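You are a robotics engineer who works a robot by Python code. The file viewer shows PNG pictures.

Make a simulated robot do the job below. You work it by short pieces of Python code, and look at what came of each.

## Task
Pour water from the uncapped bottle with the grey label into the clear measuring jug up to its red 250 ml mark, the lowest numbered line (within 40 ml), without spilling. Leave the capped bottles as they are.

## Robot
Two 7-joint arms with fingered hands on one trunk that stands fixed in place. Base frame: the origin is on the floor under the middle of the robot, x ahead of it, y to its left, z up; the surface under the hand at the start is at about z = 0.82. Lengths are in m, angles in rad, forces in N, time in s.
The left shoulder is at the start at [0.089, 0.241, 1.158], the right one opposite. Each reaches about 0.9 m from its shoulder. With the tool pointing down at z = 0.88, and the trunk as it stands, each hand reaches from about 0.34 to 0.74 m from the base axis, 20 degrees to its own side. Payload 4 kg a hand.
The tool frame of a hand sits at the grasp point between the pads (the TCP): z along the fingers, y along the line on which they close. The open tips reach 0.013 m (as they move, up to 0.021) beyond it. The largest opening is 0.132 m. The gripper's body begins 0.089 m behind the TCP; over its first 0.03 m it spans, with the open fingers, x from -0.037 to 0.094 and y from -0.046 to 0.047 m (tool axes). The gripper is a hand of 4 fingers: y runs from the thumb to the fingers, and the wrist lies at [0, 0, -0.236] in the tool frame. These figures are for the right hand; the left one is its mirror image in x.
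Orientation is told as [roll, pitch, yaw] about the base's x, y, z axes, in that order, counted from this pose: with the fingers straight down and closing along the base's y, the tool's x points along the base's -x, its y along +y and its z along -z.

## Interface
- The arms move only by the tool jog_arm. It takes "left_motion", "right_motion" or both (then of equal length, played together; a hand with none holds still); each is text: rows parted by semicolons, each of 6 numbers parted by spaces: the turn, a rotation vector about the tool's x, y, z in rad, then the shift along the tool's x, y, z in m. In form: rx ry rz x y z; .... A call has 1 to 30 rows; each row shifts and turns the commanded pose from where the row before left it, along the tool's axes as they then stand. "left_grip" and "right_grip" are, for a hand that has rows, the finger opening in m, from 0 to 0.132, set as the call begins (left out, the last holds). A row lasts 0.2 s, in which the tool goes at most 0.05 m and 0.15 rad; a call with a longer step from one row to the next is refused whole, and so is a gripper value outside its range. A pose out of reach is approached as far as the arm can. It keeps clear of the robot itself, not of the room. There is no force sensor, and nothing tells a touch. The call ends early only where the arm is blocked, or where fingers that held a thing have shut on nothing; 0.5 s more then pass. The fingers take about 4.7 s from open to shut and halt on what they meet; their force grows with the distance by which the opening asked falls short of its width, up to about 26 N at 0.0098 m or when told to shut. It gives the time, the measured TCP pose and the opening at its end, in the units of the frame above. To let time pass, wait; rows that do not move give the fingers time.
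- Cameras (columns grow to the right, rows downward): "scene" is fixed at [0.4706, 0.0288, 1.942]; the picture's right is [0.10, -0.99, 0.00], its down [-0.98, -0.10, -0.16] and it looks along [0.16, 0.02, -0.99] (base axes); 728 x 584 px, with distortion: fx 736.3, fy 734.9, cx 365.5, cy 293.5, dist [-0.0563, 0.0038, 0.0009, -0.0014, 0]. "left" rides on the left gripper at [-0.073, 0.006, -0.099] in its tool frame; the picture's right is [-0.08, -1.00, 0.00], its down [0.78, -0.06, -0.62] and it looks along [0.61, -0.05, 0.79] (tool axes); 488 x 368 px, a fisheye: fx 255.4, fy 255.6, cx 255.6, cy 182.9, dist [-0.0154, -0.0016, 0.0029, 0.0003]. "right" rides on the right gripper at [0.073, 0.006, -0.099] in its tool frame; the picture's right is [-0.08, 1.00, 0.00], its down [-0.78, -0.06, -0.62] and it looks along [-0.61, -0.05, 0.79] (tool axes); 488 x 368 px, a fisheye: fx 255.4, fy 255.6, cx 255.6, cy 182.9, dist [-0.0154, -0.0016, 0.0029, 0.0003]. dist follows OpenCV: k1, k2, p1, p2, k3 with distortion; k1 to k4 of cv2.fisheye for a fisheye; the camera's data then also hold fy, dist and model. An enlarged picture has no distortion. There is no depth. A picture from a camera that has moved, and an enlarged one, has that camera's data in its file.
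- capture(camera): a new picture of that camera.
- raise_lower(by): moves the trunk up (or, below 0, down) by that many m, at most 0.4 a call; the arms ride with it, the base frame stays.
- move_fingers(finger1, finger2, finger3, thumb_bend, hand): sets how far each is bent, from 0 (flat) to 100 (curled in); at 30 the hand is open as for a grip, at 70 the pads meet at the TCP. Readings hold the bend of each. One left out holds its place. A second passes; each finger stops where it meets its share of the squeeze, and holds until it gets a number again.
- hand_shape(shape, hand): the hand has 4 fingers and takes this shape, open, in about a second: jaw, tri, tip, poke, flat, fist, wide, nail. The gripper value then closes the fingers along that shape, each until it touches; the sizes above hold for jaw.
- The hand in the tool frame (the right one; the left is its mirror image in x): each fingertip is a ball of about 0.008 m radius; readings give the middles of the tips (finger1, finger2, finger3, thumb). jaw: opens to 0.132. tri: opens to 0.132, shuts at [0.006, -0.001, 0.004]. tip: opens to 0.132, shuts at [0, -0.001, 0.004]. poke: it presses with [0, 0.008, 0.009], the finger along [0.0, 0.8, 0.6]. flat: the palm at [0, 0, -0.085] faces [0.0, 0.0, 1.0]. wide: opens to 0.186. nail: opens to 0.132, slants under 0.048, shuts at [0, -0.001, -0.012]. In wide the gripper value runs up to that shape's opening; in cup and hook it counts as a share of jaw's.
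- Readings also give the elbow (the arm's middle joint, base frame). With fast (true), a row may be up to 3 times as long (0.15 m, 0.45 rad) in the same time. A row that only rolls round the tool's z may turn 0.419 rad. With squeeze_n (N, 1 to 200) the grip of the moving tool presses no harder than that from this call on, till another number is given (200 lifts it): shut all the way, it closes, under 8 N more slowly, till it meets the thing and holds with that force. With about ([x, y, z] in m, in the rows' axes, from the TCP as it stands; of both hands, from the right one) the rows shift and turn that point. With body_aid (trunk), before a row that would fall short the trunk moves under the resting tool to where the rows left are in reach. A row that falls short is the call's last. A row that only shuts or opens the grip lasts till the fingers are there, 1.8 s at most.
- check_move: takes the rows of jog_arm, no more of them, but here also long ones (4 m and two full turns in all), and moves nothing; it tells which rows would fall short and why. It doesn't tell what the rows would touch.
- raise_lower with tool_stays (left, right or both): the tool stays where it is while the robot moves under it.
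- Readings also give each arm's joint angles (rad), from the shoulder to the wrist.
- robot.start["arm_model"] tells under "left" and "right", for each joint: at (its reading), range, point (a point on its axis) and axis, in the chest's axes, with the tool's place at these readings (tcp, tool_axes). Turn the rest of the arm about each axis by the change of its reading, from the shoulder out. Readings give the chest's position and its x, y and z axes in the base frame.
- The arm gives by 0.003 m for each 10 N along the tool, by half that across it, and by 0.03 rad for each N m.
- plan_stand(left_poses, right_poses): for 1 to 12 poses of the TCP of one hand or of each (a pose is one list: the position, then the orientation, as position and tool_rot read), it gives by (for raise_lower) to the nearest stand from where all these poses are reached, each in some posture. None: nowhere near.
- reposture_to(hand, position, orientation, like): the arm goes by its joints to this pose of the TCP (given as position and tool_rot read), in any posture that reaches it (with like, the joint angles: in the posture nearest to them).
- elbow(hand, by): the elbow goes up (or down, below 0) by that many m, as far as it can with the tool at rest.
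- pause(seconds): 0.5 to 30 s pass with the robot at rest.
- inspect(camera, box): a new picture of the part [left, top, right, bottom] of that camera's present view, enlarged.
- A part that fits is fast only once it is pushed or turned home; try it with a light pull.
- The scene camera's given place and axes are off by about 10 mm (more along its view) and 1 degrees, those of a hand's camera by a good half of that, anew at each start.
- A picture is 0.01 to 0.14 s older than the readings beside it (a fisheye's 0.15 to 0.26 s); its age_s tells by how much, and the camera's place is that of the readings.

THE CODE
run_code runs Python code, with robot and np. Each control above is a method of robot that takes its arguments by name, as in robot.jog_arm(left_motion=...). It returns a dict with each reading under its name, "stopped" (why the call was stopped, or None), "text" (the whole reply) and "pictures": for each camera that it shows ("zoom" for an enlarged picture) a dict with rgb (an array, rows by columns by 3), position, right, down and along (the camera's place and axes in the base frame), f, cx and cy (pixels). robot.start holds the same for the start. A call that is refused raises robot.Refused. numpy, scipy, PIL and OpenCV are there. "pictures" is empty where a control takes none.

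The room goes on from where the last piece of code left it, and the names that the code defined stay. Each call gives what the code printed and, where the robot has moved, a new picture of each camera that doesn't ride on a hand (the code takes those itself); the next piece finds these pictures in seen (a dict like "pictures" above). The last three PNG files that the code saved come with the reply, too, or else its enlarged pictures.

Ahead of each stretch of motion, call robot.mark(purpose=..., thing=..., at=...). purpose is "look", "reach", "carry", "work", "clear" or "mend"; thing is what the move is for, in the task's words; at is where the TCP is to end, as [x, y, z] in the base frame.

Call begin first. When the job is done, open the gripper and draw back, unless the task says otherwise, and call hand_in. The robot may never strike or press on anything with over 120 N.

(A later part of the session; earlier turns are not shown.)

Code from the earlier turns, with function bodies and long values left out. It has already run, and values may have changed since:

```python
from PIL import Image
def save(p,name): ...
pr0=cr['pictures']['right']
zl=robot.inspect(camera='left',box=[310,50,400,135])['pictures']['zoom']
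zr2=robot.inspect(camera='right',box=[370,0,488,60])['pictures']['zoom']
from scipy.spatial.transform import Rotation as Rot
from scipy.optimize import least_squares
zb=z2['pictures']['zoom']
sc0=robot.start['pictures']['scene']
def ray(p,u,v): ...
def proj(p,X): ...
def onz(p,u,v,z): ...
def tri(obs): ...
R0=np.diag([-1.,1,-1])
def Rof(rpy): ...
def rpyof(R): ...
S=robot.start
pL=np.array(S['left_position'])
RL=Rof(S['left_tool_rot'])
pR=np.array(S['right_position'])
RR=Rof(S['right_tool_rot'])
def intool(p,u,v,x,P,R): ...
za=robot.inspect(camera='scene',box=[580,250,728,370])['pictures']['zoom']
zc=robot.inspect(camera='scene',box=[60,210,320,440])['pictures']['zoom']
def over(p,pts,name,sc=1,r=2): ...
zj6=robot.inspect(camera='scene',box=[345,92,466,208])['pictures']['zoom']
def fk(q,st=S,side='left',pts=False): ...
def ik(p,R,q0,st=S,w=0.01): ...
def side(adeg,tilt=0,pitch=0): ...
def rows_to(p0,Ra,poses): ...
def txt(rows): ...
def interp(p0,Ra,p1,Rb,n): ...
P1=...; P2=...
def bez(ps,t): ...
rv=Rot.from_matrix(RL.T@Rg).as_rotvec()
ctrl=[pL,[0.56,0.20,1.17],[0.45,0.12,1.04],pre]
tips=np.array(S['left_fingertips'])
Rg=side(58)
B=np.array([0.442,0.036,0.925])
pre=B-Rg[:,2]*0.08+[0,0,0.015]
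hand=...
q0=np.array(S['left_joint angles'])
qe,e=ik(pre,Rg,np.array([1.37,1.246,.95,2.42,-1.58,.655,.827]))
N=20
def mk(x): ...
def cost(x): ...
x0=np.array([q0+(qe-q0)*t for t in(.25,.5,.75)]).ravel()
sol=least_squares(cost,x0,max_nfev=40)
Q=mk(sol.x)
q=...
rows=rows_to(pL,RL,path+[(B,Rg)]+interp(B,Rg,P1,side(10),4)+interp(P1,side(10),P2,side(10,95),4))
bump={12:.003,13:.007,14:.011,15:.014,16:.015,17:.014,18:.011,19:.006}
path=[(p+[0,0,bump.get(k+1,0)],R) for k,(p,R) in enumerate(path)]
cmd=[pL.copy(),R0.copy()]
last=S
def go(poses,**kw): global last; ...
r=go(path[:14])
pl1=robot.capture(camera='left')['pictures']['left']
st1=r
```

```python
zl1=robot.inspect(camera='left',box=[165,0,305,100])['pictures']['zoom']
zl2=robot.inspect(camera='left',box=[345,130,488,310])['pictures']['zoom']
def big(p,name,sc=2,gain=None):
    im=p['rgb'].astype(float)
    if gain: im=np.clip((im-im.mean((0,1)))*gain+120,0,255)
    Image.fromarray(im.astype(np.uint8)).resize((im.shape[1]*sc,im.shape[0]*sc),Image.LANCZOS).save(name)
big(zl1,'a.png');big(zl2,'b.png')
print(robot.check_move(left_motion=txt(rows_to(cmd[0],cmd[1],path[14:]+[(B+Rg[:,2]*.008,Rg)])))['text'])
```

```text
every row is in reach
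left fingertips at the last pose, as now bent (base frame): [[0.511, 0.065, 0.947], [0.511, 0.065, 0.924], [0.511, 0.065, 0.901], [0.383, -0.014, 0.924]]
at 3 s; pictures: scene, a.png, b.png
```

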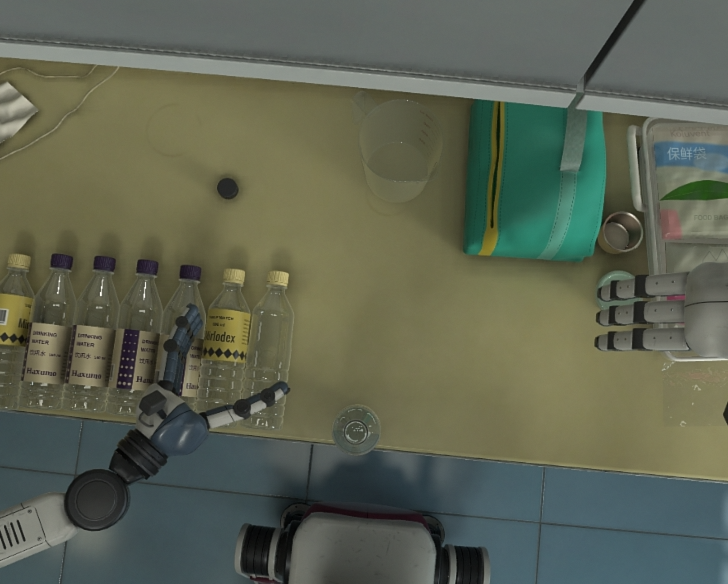

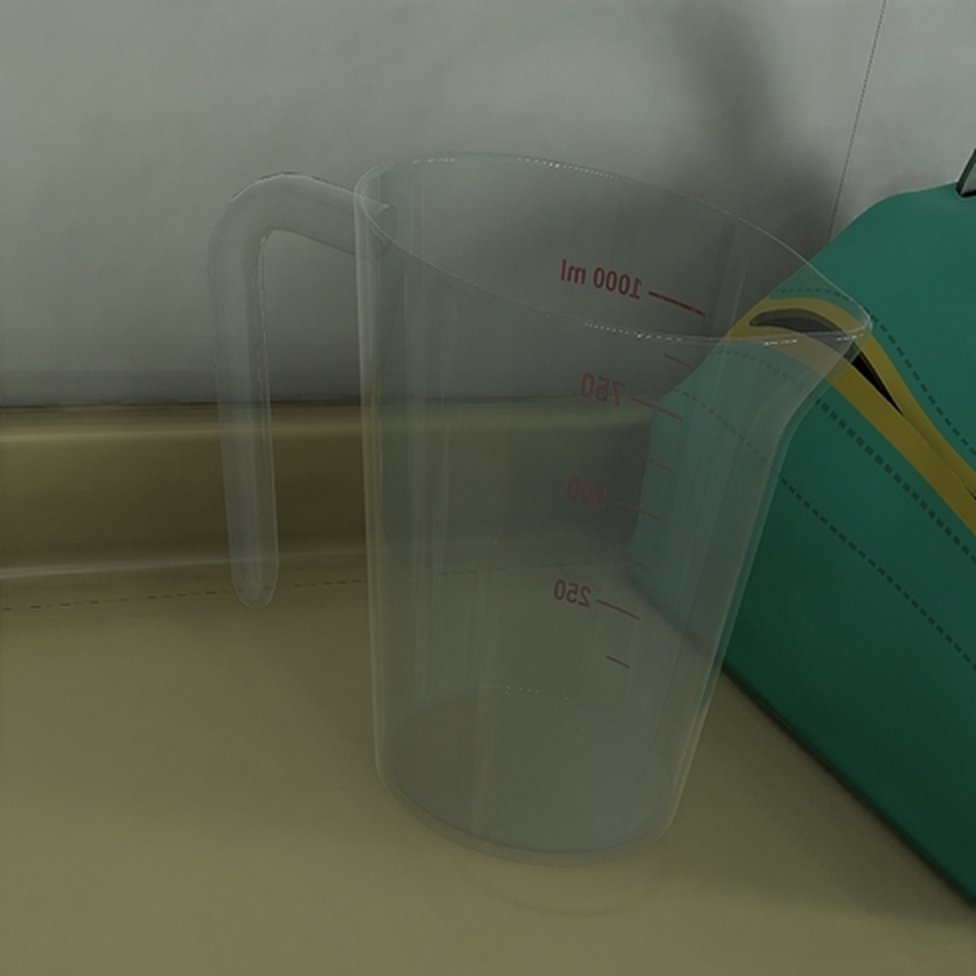

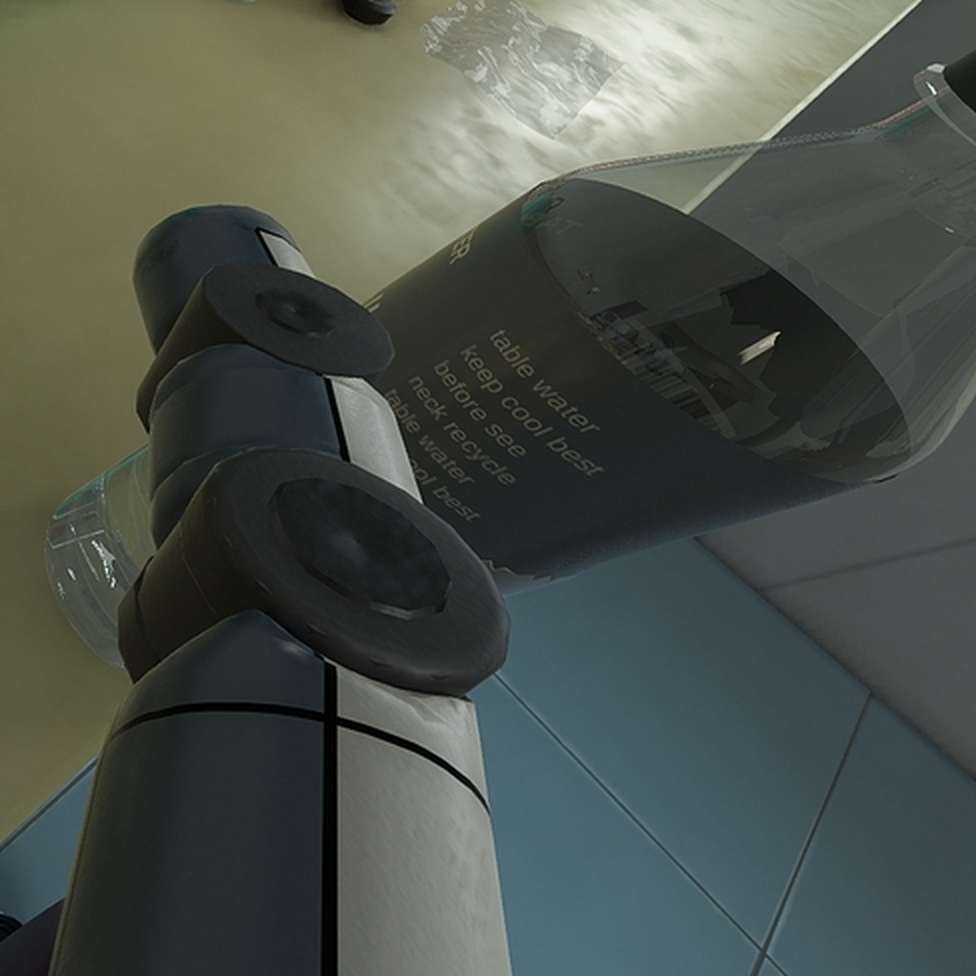

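```python
h=lambda u,v:((u+.5)/2-.5,(v+.5)/2-.5)
mS=[(504,153),(531,197),(491,191),(517,233),(478,229),(503,270),(464,266),(489,308),(514,432)]
mL=[(650,293),(706,314),(629,397),(682,417),(611,501),(659,518),(597,600),(639,618),(870,323)]
for a,b in zip(mS,mL): print(tri([(zj6,*a),(zl1,*h(*b))]))
print('label top centre',tri([(zl2,*h(720,330)),(zb,373,325)]))
print('yellow cap',tri([(sc0,279,279),(pl1,*h(386,322))]))
r=go(path[14:]);st2=r
pl2=robot.capture(camera='left')['pictures']['left'];big(pl2,'a.png')
zl3=robot.inspect(camera='left',box=[140,0,370,230])['pictures']['zoom'];big(zl3,'b.png')
zs2=robot.inspect(camera='scene',box=[230,380,400,520])['pictures']['zoom']
def tipsW(r): return np.array(r['left_position'])+np.array(r['left_fingertips'])@Rof(r['left_tool_rot']).T
over(zs2,tipsW(r),'c.png')
```

```text
(array([ 0.8853, -0.03  ,  0.9478]), [0.0039, 0.0039])
(array([ 0.8716, -0.0399,  0.948 ]), [0.0055, 0.0055])
(array([ 0.8849, -0.0284,  0.9205]), [0.0035, 0.0035])
(array([ 0.8714, -0.0382,  0.9208]), [0.0052, 0.0052])
(array([ 0.8846, -0.0272,  0.8906]), [0.0037, 0.0037])
(array([ 0.8712, -0.0366,  0.8913]), [0.0048, 0.0048])
(array([ 0.8838, -0.0261,  0.8595]), [0.0046, 0.0046])
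(array([ 0.8706, -0.0352,  0.8593]), [0.0049, 0.0049])
(array([ 0.7945, -0.0378,  0.9718]), [0.0035, 0.0035])
label top centre (array([0.4376, 0.0396, 0.9943]), [0.0099, 0.0099])
yellow cap (array([0.6558, 0.178 , 0.8473]), [0.0013, 0.0013])
t 5.2 stopped None pos [0.3975, 0.1032, 0.9406] err [-0.0021 -0.0006  0.0006] [0.0027 0.002  0.002 ] open 0.1319 q [1.419, 1.293, 0.951, 2.416, -1.723, 0.581, 0.993] elbow [0.1987, 0.5637, 1.1046]
at 5 s; pictures: scene, a.png, b.png, c.png
```

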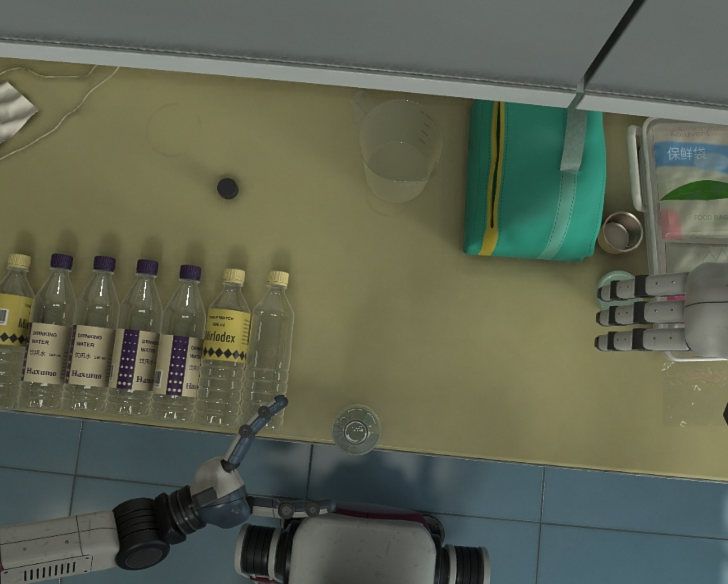

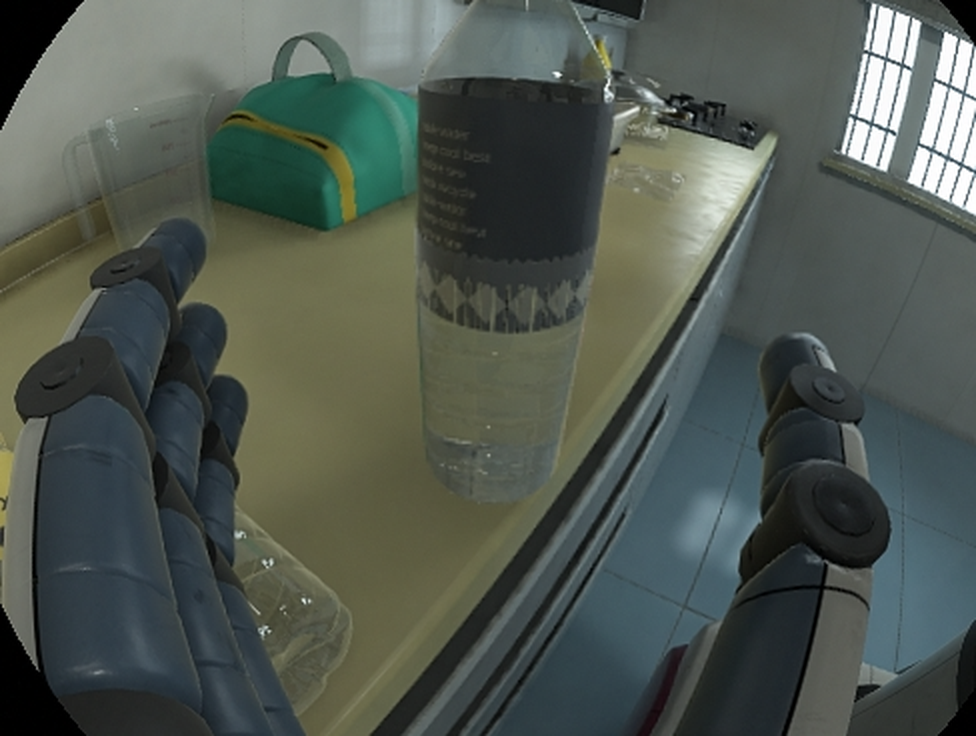

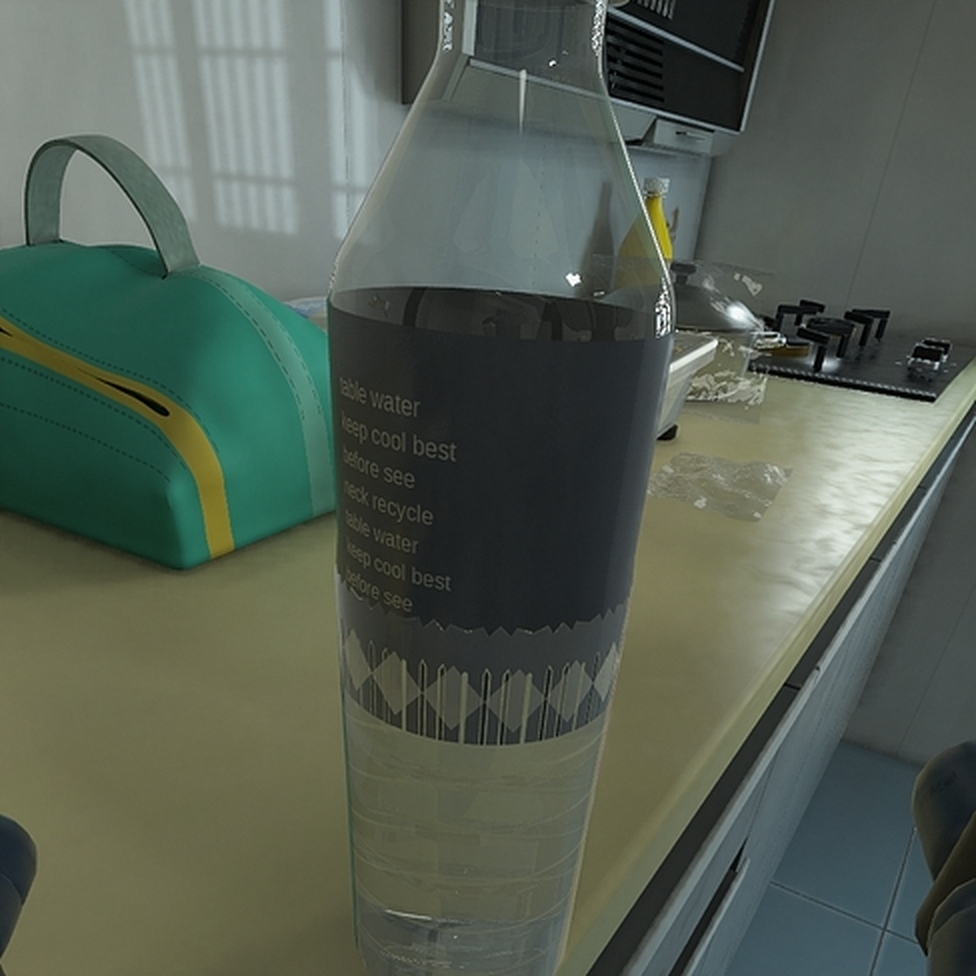

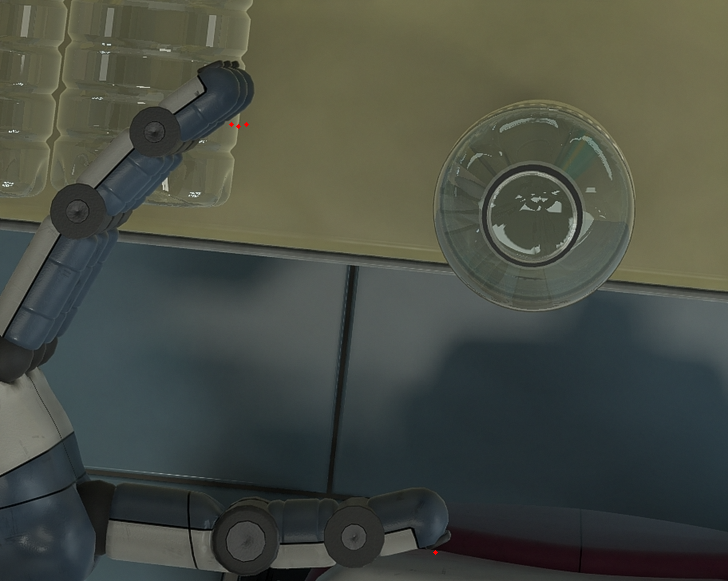

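```python
zl4=robot.inspect(camera='left',box=[25,35,125,135])['pictures']['zoom'];big(zl4,'a.png')
zl5=robot.inspect(camera='left',box=[185,115,325,260])['pictures']['zoom'];big(zl5,'b.png')
zl6=robot.inspect(camera='left',box=[180,0,340,12])['pictures']['zoom'];big(zl6,'c.png')
```

```text
at 5 s; pictures: a.png, b.png, c.png
```

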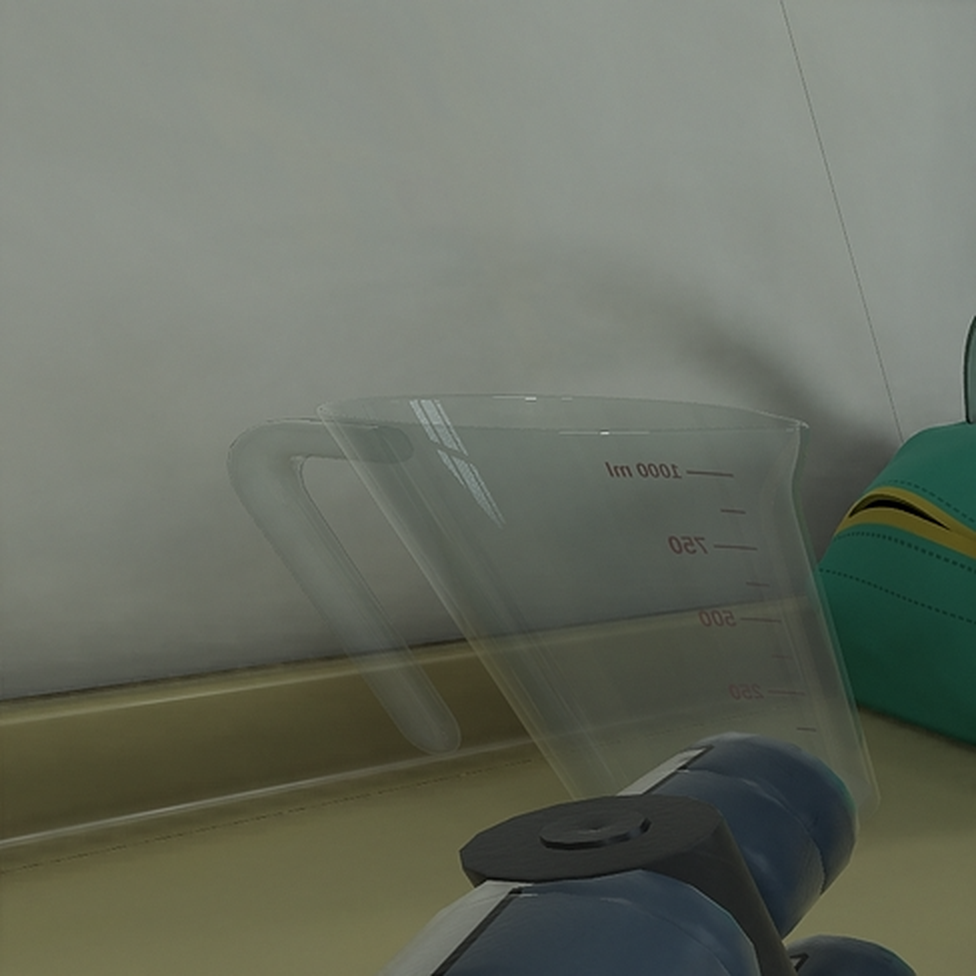

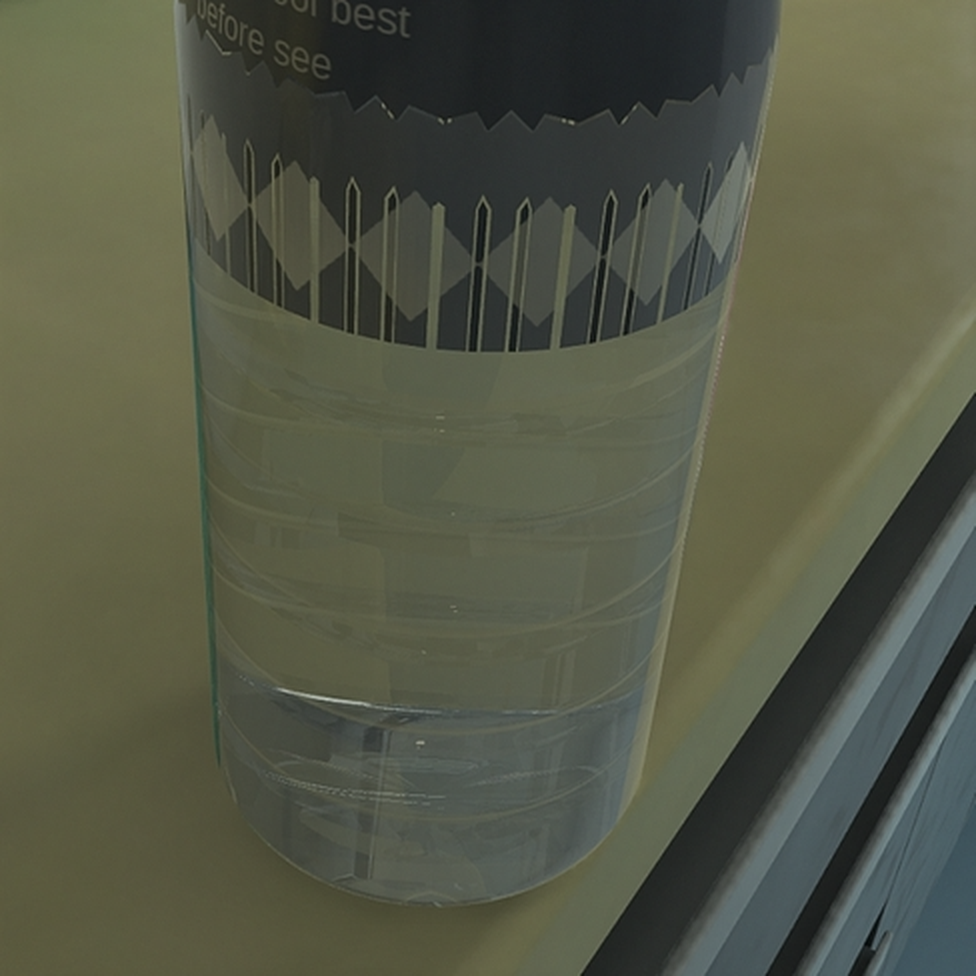

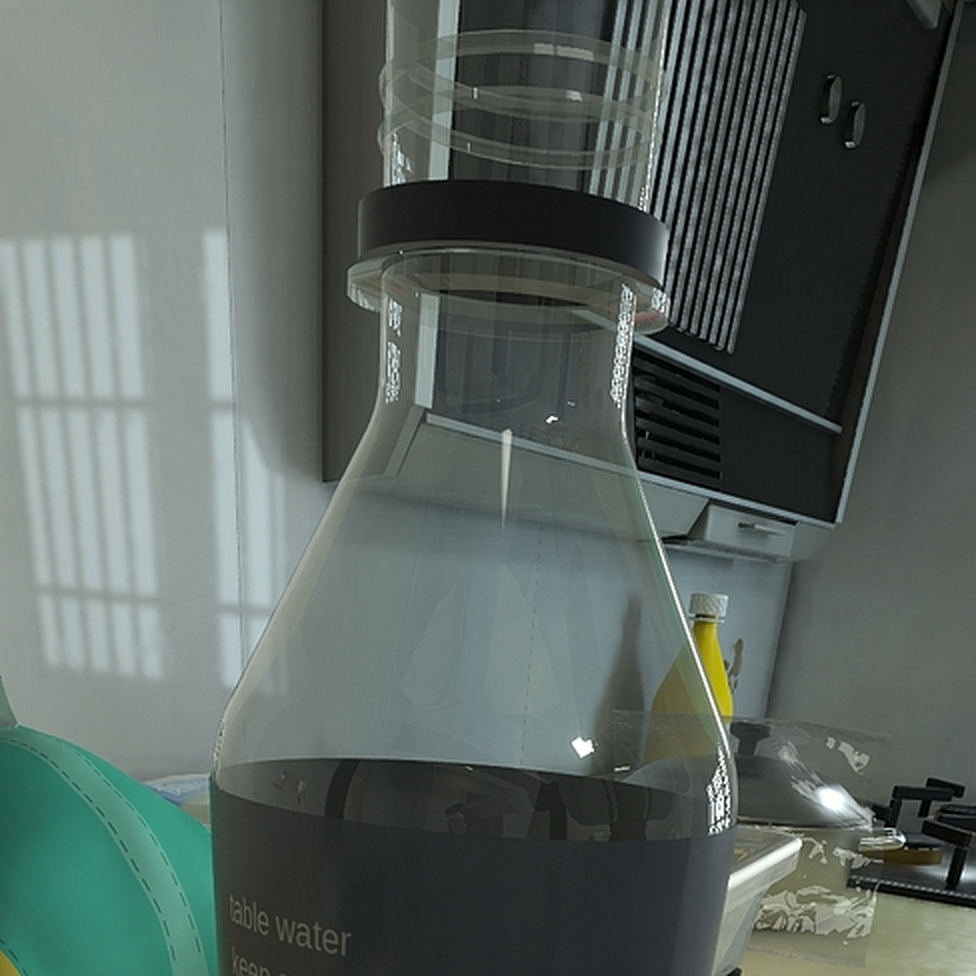

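```python
def corr(p,d):
    Rc=np.stack([p['right'],p['down'],p['along']],1);R2=Rc@Rot.from_rotvec(d[3:]).as_matrix()
    q=dict(p);q['position']=np.array(p['position'])+Rc@d[:3];q['right'],q['down'],q['along']=R2.T;return q
mL4=[(686,471),(734,475),(714,545),(757,548),(741,619),(781,621),(768,692),(805,693),(808,425)]
pts={}
for i in range(9): pts['m%d'%i]=[(0,zj6,*mS[i],.0006 if i<8 else .002),(1,zl1,*h(*mL[i]),.002),(1,zl4,*h(*mL4[i]),.002)]
pts['mouth']=[(0,zb,369,338,.0006),(1,zl,308,377,.002),(2,zr2,290,233,.004)]
pts['ring']=[(0,zb,370,336,.0006),(1,zl,292,365,.002),(2,zr2,266,246,.004),(1,zl6,*h(513,240),.003)]
pts['labeltop']=[(0,zb,372,329,.001),(1,zl,245,320,.004),(1,zl2,*h(708,325),.006),(1,zl6,*h(474,800),.003)]
pts['cap']=[(0,sc0,228,188,.001),(2,pr0,*h(898,264),.004)]
pts['gcap']=[(0,za,186,208,.002),(2,pr0,*h(446,196),.004),(1,pl1,*h(798,192),.005)]
pts['ycap']=[(0,zc,588,172,.001),(2,pr0,*h(877,175),.004),(1,pl1,*h(386,323),.006)]
pts['ycap2']=[(0,zc,477,166,.001),(2,pr0,*h(914,178),.004),(1,pl1,*h(279,363),.006)]
names=list(pts)
X0=np.array([tri([o[1:4] for o in pts[n]])[0] for n in names])
T2=tipsW(st2);T1=tipsW(st1)
known=[(T2[0],(0,zs2,224,90,.002)),(T2[3],(0,zs2,424,521,.002)),(T1[3],(0,sc0,283,389,.003)),(T1[0],(0,sc0,191,312,.003)),
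 (tipsW(S)[3],(0,zc,470,410,.004)),((pR+np.array(S['right_fingertips'])@RR.T)[1],(0,za,120,327,.004)),
 (T2[3],(1,pl2,*h(795,366),.015)),(T2[0],(1,pl2,*h(177,247),.02)),(T2[1],(1,pl2,*h(201,329),.02))]
def res(x):
    D=x[:18].reshape(3,6);X=x[18:].reshape(-1,3);r=[]
    def one(P,o):
        oo,d=ray(corr(o[1],D[o[0]]),o[2],o[3]);v=P-oo;return list((v/np.linalg.norm(v)-d)/o[4])
    for n,P in zip(names,X):
        for o in pts[n]: r+=one(P,o)
    for P,o in known: r+=one(P,o)
    r+=list(D[0]/[.007,.007,.012,.012,.012,.012])+list(D[1]/[.004,.004,.006,.007,.007,.007])+list(D[2]/[.004,.004,.006,.007,.007,.007])
    a,b,c=[X[names.index(n)] for n in('mouth','ring','labeltop')]
    r+=list((a-b)[:2]/.0005)+list((a-c)[:2]/.0005)
    return np.array(r)
sol=least_squares(res,np.r_[np.zeros(18),X0.ravel()],loss='soft_l1')
D=sol.x[:18].reshape(3,6);XX=dict(zip(names,sol.x[18:].reshape(-1,3)))
print(D,np.sqrt((sol.fun**2).mean()),np.abs(sol.fun).max())
for n in names: print(n,XX[n])
cS=lambda p:corr(p,D[0]);cL=lambda p:corr(p,D[1]);cR=lambda p:corr(p,D[2])
Bxy=XX['ring'][:2]
def sil(p,u,v,c):
    o,d=ray(p,u,v);t=((c-o[:2])@d[:2])/(d[:2]@d[:2]);P=o+t*d;return round(np.linalg.norm(P[:2]-c),4),round(P[2],4)
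for u,v in((386,20),(664,40),(380,380),(626,410),(335,490),(650,500),(280,600),(690,620),(222,720),(730,730),(211,790),(739,820)): print('top',u,v,sil(cL(zl6),*h(u,v),Bxy))
for u,v in((180,100),(768,100),(198,400),(712,400),(218,760),(642,760)): print('low',u,v,sil(cL(zl5),*h(u,v),Bxy))
for z in (.815,.82,.825): print(z,np.linalg.norm(onz(cL(zl5),*h(430,907),z)[:2]-Bxy))
print('scene dia',np.linalg.norm(onz(cS(zb),215,329,.99)-onz(cS(zb),530,329,.99)),np.linalg.norm(onz(cS(zb),299,338,1.055)-onz(cS(zb),440,338,1.055)))
print('edge',onz(cS(sc0),300,442,.82))
```

```text
[[ 0.0005  0.0002  0.0025 -0.0099  0.0043  0.0086]
 [ 0.0041 -0.0034  0.0154  0.0021 -0.0075  0.0103]
 [-0.0033 -0.0011  0.0038 -0.0071  0.0015  0.0037]] 0.5201676690418957 2.5715628609298573
m0 [ 0.8778 -0.035   0.9427]
m1 [ 0.865  -0.0448  0.9422]
m2 [ 0.8768 -0.0335  0.9163]
m3 [ 0.8642 -0.043   0.916 ]
m4 [ 0.8759 -0.0321  0.8875]
m5 [ 0.8633 -0.0413  0.8876]
m6 [ 0.8751 -0.0308  0.8571]
m7 [ 0.8622 -0.0397  0.8571]
m8 [ 0.7886 -0.0423  0.9655]
mouth [0.438  0.0344 1.0462]
ring [0.4379 0.0343 1.0329]
labeltop [0.438  0.0345 0.9871]
cap [0.7844 0.2687 0.8349]
gcap [ 0.6754 -0.3409  0.8478]
ycap [0.6476 0.1723 0.8558]
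ycap2 [0.6444 0.2377 0.8586]
top 386 20 (np.float64(0.0121), np.float64(1.0451))
top 664 40 (np.float64(0.0122), np.float64(1.0454))
top 380 380 (np.float64(0.0121), np.float64(1.0223))
top 626 410 (np.float64(0.0124), np.float64(1.0217))
top 335 490 (np.float64(0.0165), np.float64(1.0138))
top 650 500 (np.float64(0.0158), np.float64(1.015))
top 280 600 (np.float64(0.0224), np.float64(1.0045))
top 690 620 (np.float64(0.0216), np.float64(1.0056))
top 222 720 (np.float64(0.029), np.float64(0.9937))
top 730 730 (np.float64(0.0277), np.float64(0.9963))
top 211 790 (np.float64(0.0306), np.float64(0.987))
top 739 820 (np.float64(0.0304), np.float64(0.988))
low 180 100 (np.float64(0.0321), np.float64(0.9288))
low 768 100 (np.float64(0.031), np.float64(0.9331))
low 198 400 (np.float64(0.0321), np.float64(0.8895))
low 712 400 (np.float64(0.0308), np.float64(0.8939))
low 218 760 (np.float64(0.0324), np.float64(0.8248))
low 642 760 (np.float64(0.0301), np.float64(0.8291))
0.815 0.022602957069240866
0.82 0.02628922756852928
0.825 0.029975582022774318
scene dia 0.06233194890668706 0.02598350839363415
edge [0.4081 0.1175 0.82  ]
at 5 s; pictures: none, as the robot has not moved
```

```python
B=np.array([0.438,0.0344,0.924])
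G=B+Rg[:,2]*0.008+Rg[:,1]*0.001+[0.001,0,0]
robot.mark(purpose='reach',thing='uncapped bottle with the grey label',at=G.tolist())
ps=[(pre+(G-pre)*s,Rg) for s in(.2,.45,.7,.9,1)]
r=go(ps,left_grip=0.095)
zs3=robot.inspect(camera='scene',box=[270,370,420,490])['pictures']['zoom'];over(cS(zs3),np.vstack([tipsW(r),r['left_position']]),'a.png')
pl3=robot.capture(camera='left')['pictures']['left'];big(pl3,'b.png');print(r['left_fingertips'])
```

```text
t 6.6 stopped None pos [0.4426, 0.0276, 0.9229] err [-0.0015 -0.0005 -0.0011] [0.0047 0.0005 0.0006] open 0.0952 q [1.36, 0.972, 1.07, 2.29, -1.346, 0.648, 0.717] elbow [0.2874, 0.5112, 1.069]
[[-0.0227, 0.0526, 0.0064], [-0.0003, 0.0538, 0.0056], [0.0227, 0.054, 0.0062], [0.0004, -0.0556, 0.0053]]
at 7 s; pictures: scene, a.png, b.png
```

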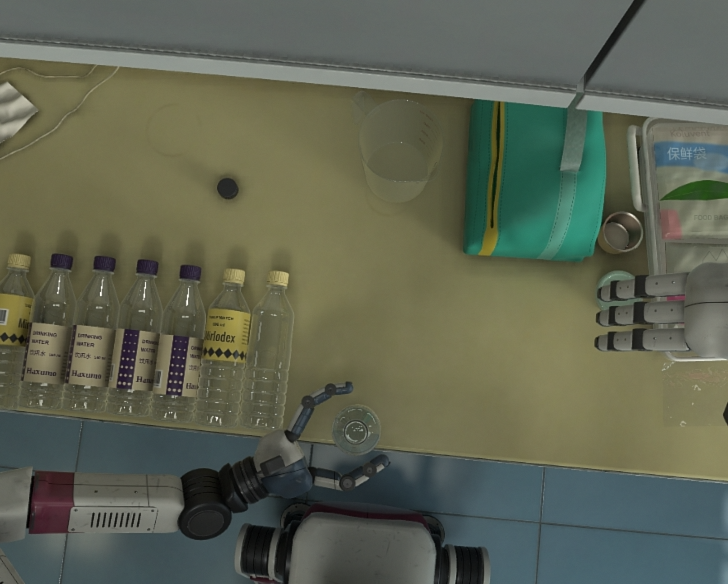

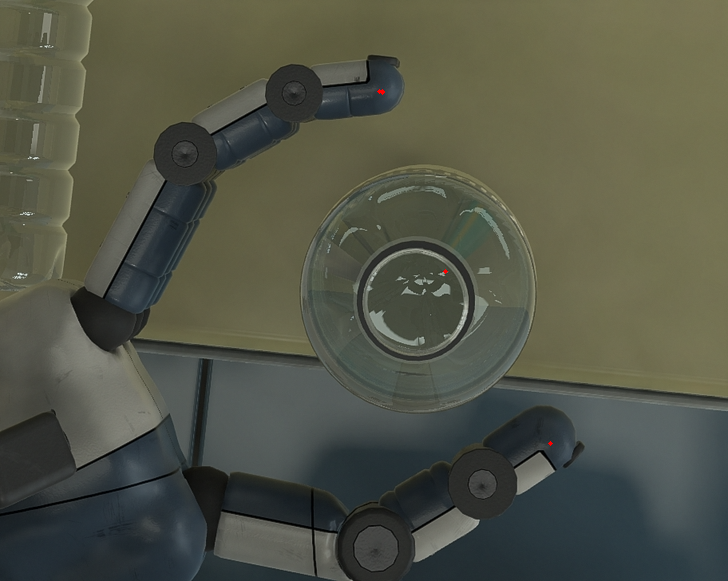

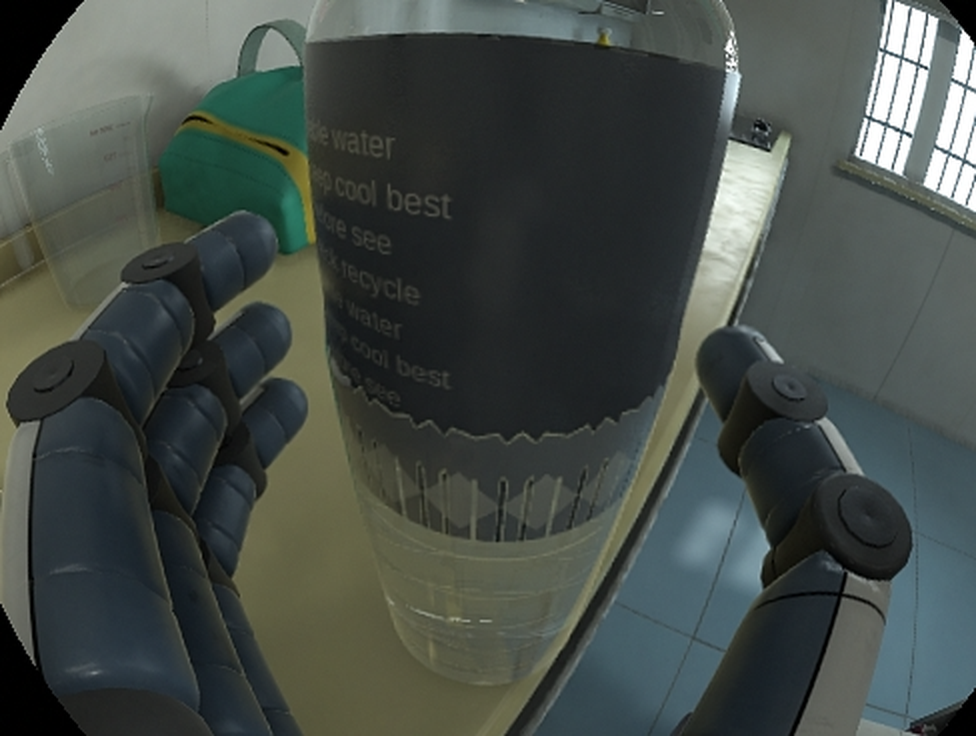

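```python
G2=G-Rg[:,2]*0.008+Rg[:,1]*0.001
robot.mark(purpose='reach',thing='uncapped bottle with the grey label',at=G2.tolist())
r=go([(G2,Rg)]*8,left_grip=0.0,squeeze_n=22)
print(r['text'])
zs4=robot.inspect(camera='scene',box=[270,370,420,490])['pictures']['zoom'];over(cS(zs4),np.vstack([tipsW(r),r['left_position']]),'a.png')
pl4=robot.capture(camera='left')['pictures']['left'];big(pl4,'b.png');st4=r
```

```text
t 8.8 stopped None pos [0.4408, 0.0352, 0.923] err [ 0.0001 -0.0003 -0.001 ] [0.0027 0.0023 0.003 ] open 0.0578 q [1.361, 0.995, 1.063, 2.299, -1.374, 0.644, 0.735] elbow [0.279, 0.515, 1.0694]
time_s: 8.8
left_position: [0.4408, 0.0352, 0.923]
left_tool_rot: [0.915, -1.567, -1.93]
left_opening: 0.0578
left_shape: jaw
left_bend: [54.0, 54.0, 54.0, 51.0]
left_fingertips: [[-0.0233, 0.0337, 0.0048], [0.0001, 0.0346, 0.0064], [0.0225, 0.0343, 0.0057], [0.0005, -0.0418, 0.0037]]
left_joint angles: [1.361, 0.995, 1.063, 2.299, -1.374, 0.644, 0.735]
left_elbow: [0.279, 0.515, 1.0694]
right_position: [0.574, -0.2629, 1.267]
right_tool_rot: [0.0, 0.001, 0.001]
right_opening: 0.1321
right_shape: jaw
right_bend: [30.0, 30.0, 30.0, 30.0]
right_fingertips: [[0.023, 0.0738, 0.0052], [0.0002, 0.0743, 0.0053], [-0.0231, 0.0747, 0.0049], [0.0, -0.075, 0.0039]]
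right_joint angles: [2.862, 0.119, 0.133, 1.094, -0.162, -1.627, -1.506]
right_elbow: [0.2624, -0.2801, 1.4551]
left joints allow a turn about the tool's z of: [3.84, -2.269]
trunk travel left (down, up): [-0.173, 0.179]
chest position: [0.07, 0.0004, 1.1615]
chest axes: [[0.9883, 0.0, -0.1526], [0.0, 1.0, 0.0], [0.1526, 0.0, 0.9883]]
at 9 s; pictures: scene, a.png, b.png
```

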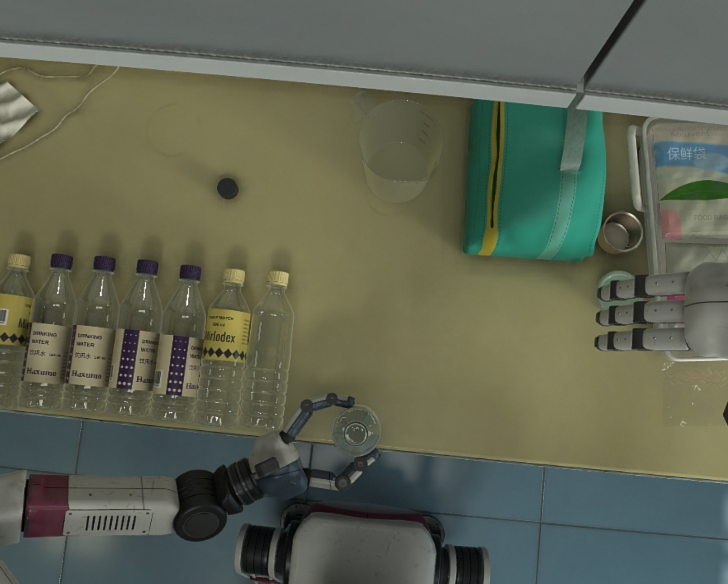

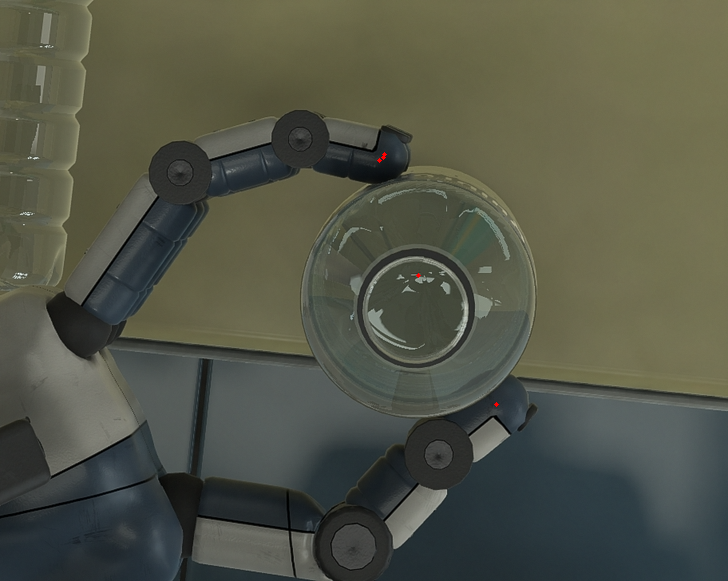

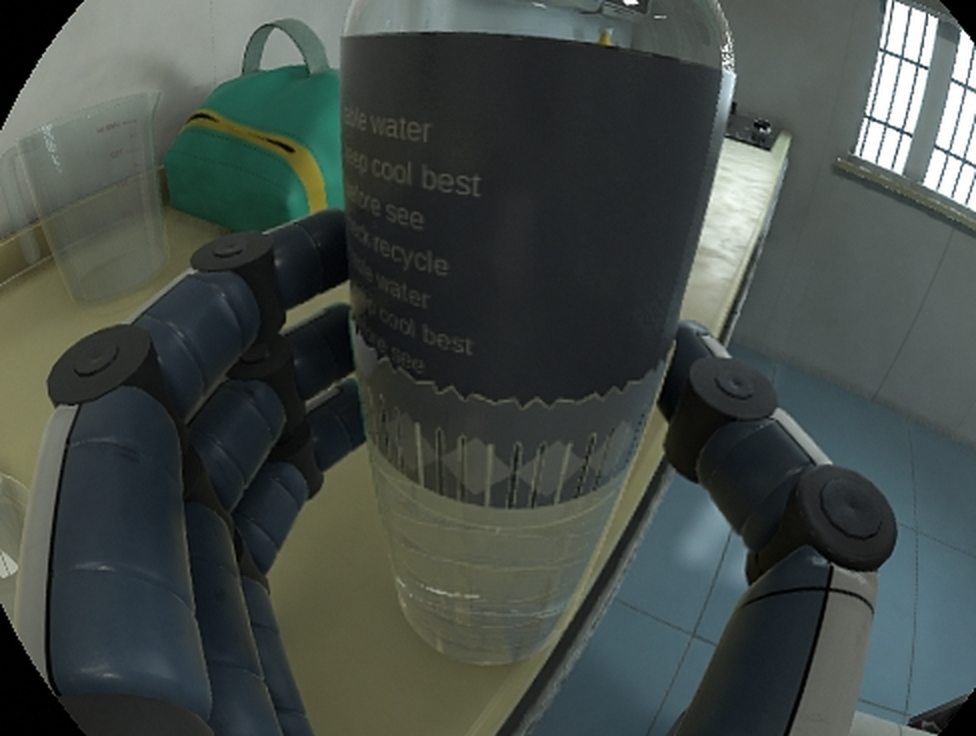

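```python
rimS=[(129,250),(139,190),(175,120),(240,64),(345,38),(440,62),(510,120),(548,190),(150,335),(200,395),(260,435)]
rimL=[(354,190),(400,160),(470,152),(560,165),(650,185),(740,222),(385,230),(450,278),(520,305),(600,327),(680,339)]
botS=[(322,555),(250,537),(190,478),(400,533),(445,492),(473,400),(455,332),(400,275),(320,252),(240,275),(190,325)]
botL=[(378,770),(420,820),(480,852),(550,866),(620,858),(665,835)]
def fitc(obs,x0):
    def f(x): return [np.linalg.norm(onz(p,u,v,x[2])[:2]-x[:2])-x[3] for p,u,v in obs]
    s=least_squares(f,x0);return s.x,np.abs(s.fun).max()
rim,e=fitc([(cS(zj6),*a) for a in rimS]+[(cL(zl1),*h(*a)) for a in rimL],[.84,.01,.97,.06]);print(rim,e)
bot,e=fitc([(cS(zj6),*a) for a in botS]+[(cL(zl1),*h(*a)) for a in botL],[.84,.01,.82,.05]);print(bot,e)
J=(rim[:2]+bot[:2])/2
for i in range(8): print(np.linalg.norm(XX['m%d'%i][:2]-J),XX['m%d'%i][2])
# bottle model
hs=np.array([0,.008,.165,.175,.2,.204,.228]);ro=np.array([.026,.031,.031,.0282,.0135,.0125,.0125]);ri=ro-np.array([.001,.001,.001,.001,.0015,.0017,.0017])
hh=np.linspace(0.002,.228,600);rr=np.interp(hh,hs,ri);dh=hh[1]-hh[0]
def keep(t,head=0):
    t=np.radians(t);d=(rr-ri[-1])+((.228-hh)*np.cos(t)+head)/np.sin(t);d=np.clip(d,0,2*rr)
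    A=rr**2*np.arccos(1-d/rr)-(rr-d)*np.sqrt(np.maximum(0,2*rr*d-d*d));return A.sum()*dh*1e6
print([(z,round((np.pi*rr**2)[hh<z].sum()*dh*1e6)) for z in(.11,.14,.15,.16,.17,.228)])
print([(t,round(keep(t))) for t in(50,55,60,65,68,70,72,74,76,78,80,82,84,85,86,87,88,89,90,92,94,96,100)])
zl7=robot.inspect(camera='left',box=[160,0,380,20])['pictures']['zoom'];big(zl7,'a.png')
big(zl,'b.png',2,2.0)
def circ(c,z,r,n=48): a=np.linspace(0,2*np.pi,n,endpoint=False);return np.c_[c[0]+r*np.cos(a),c[1]+r*np.sin(a),np.full(n,z)]
over(cL(zl2),np.vstack([circ(Bxy,z,.030) for z in(.987,.967)]),'c.png',2)
```

```text
[0.8376 0.0092 0.9666 0.0599] 0.0033668464020271405
[0.839  0.0091 0.8212 0.0494] 0.0015833235307080168
0.059265565598165454 0.9426781558684287
0.060280573793938926 0.9422320210226257
0.05748489133322489 0.9162541487381781
0.05822185127795415 0.9160036857175828
0.055882562938692794 0.8874989277842767
0.05632079410905954 0.8876257809596682
0.05431430028710395 0.8571496103056234
0.05441660384020073 0.8570551759202218
[(0.11, 304), (0.14, 388), (0.15, 417), (0.16, 445), (0.17, 473), (0.228, 527)]
[(50, 522), (55, 521), (60, 515), (65, 504), (68, 494), (70, 486), (72, 475), (74, 462), (76, 444), (78, 420), (80, 386), (82, 341), (84, 292), (85, 266), (86, 240), (87, 215), (88, 189), (89, 164), (90, 139), (92, 93), (94, 54), (96, 27), (100, 7)]
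at 9 s; pictures: a.png, b.png, c.png
```

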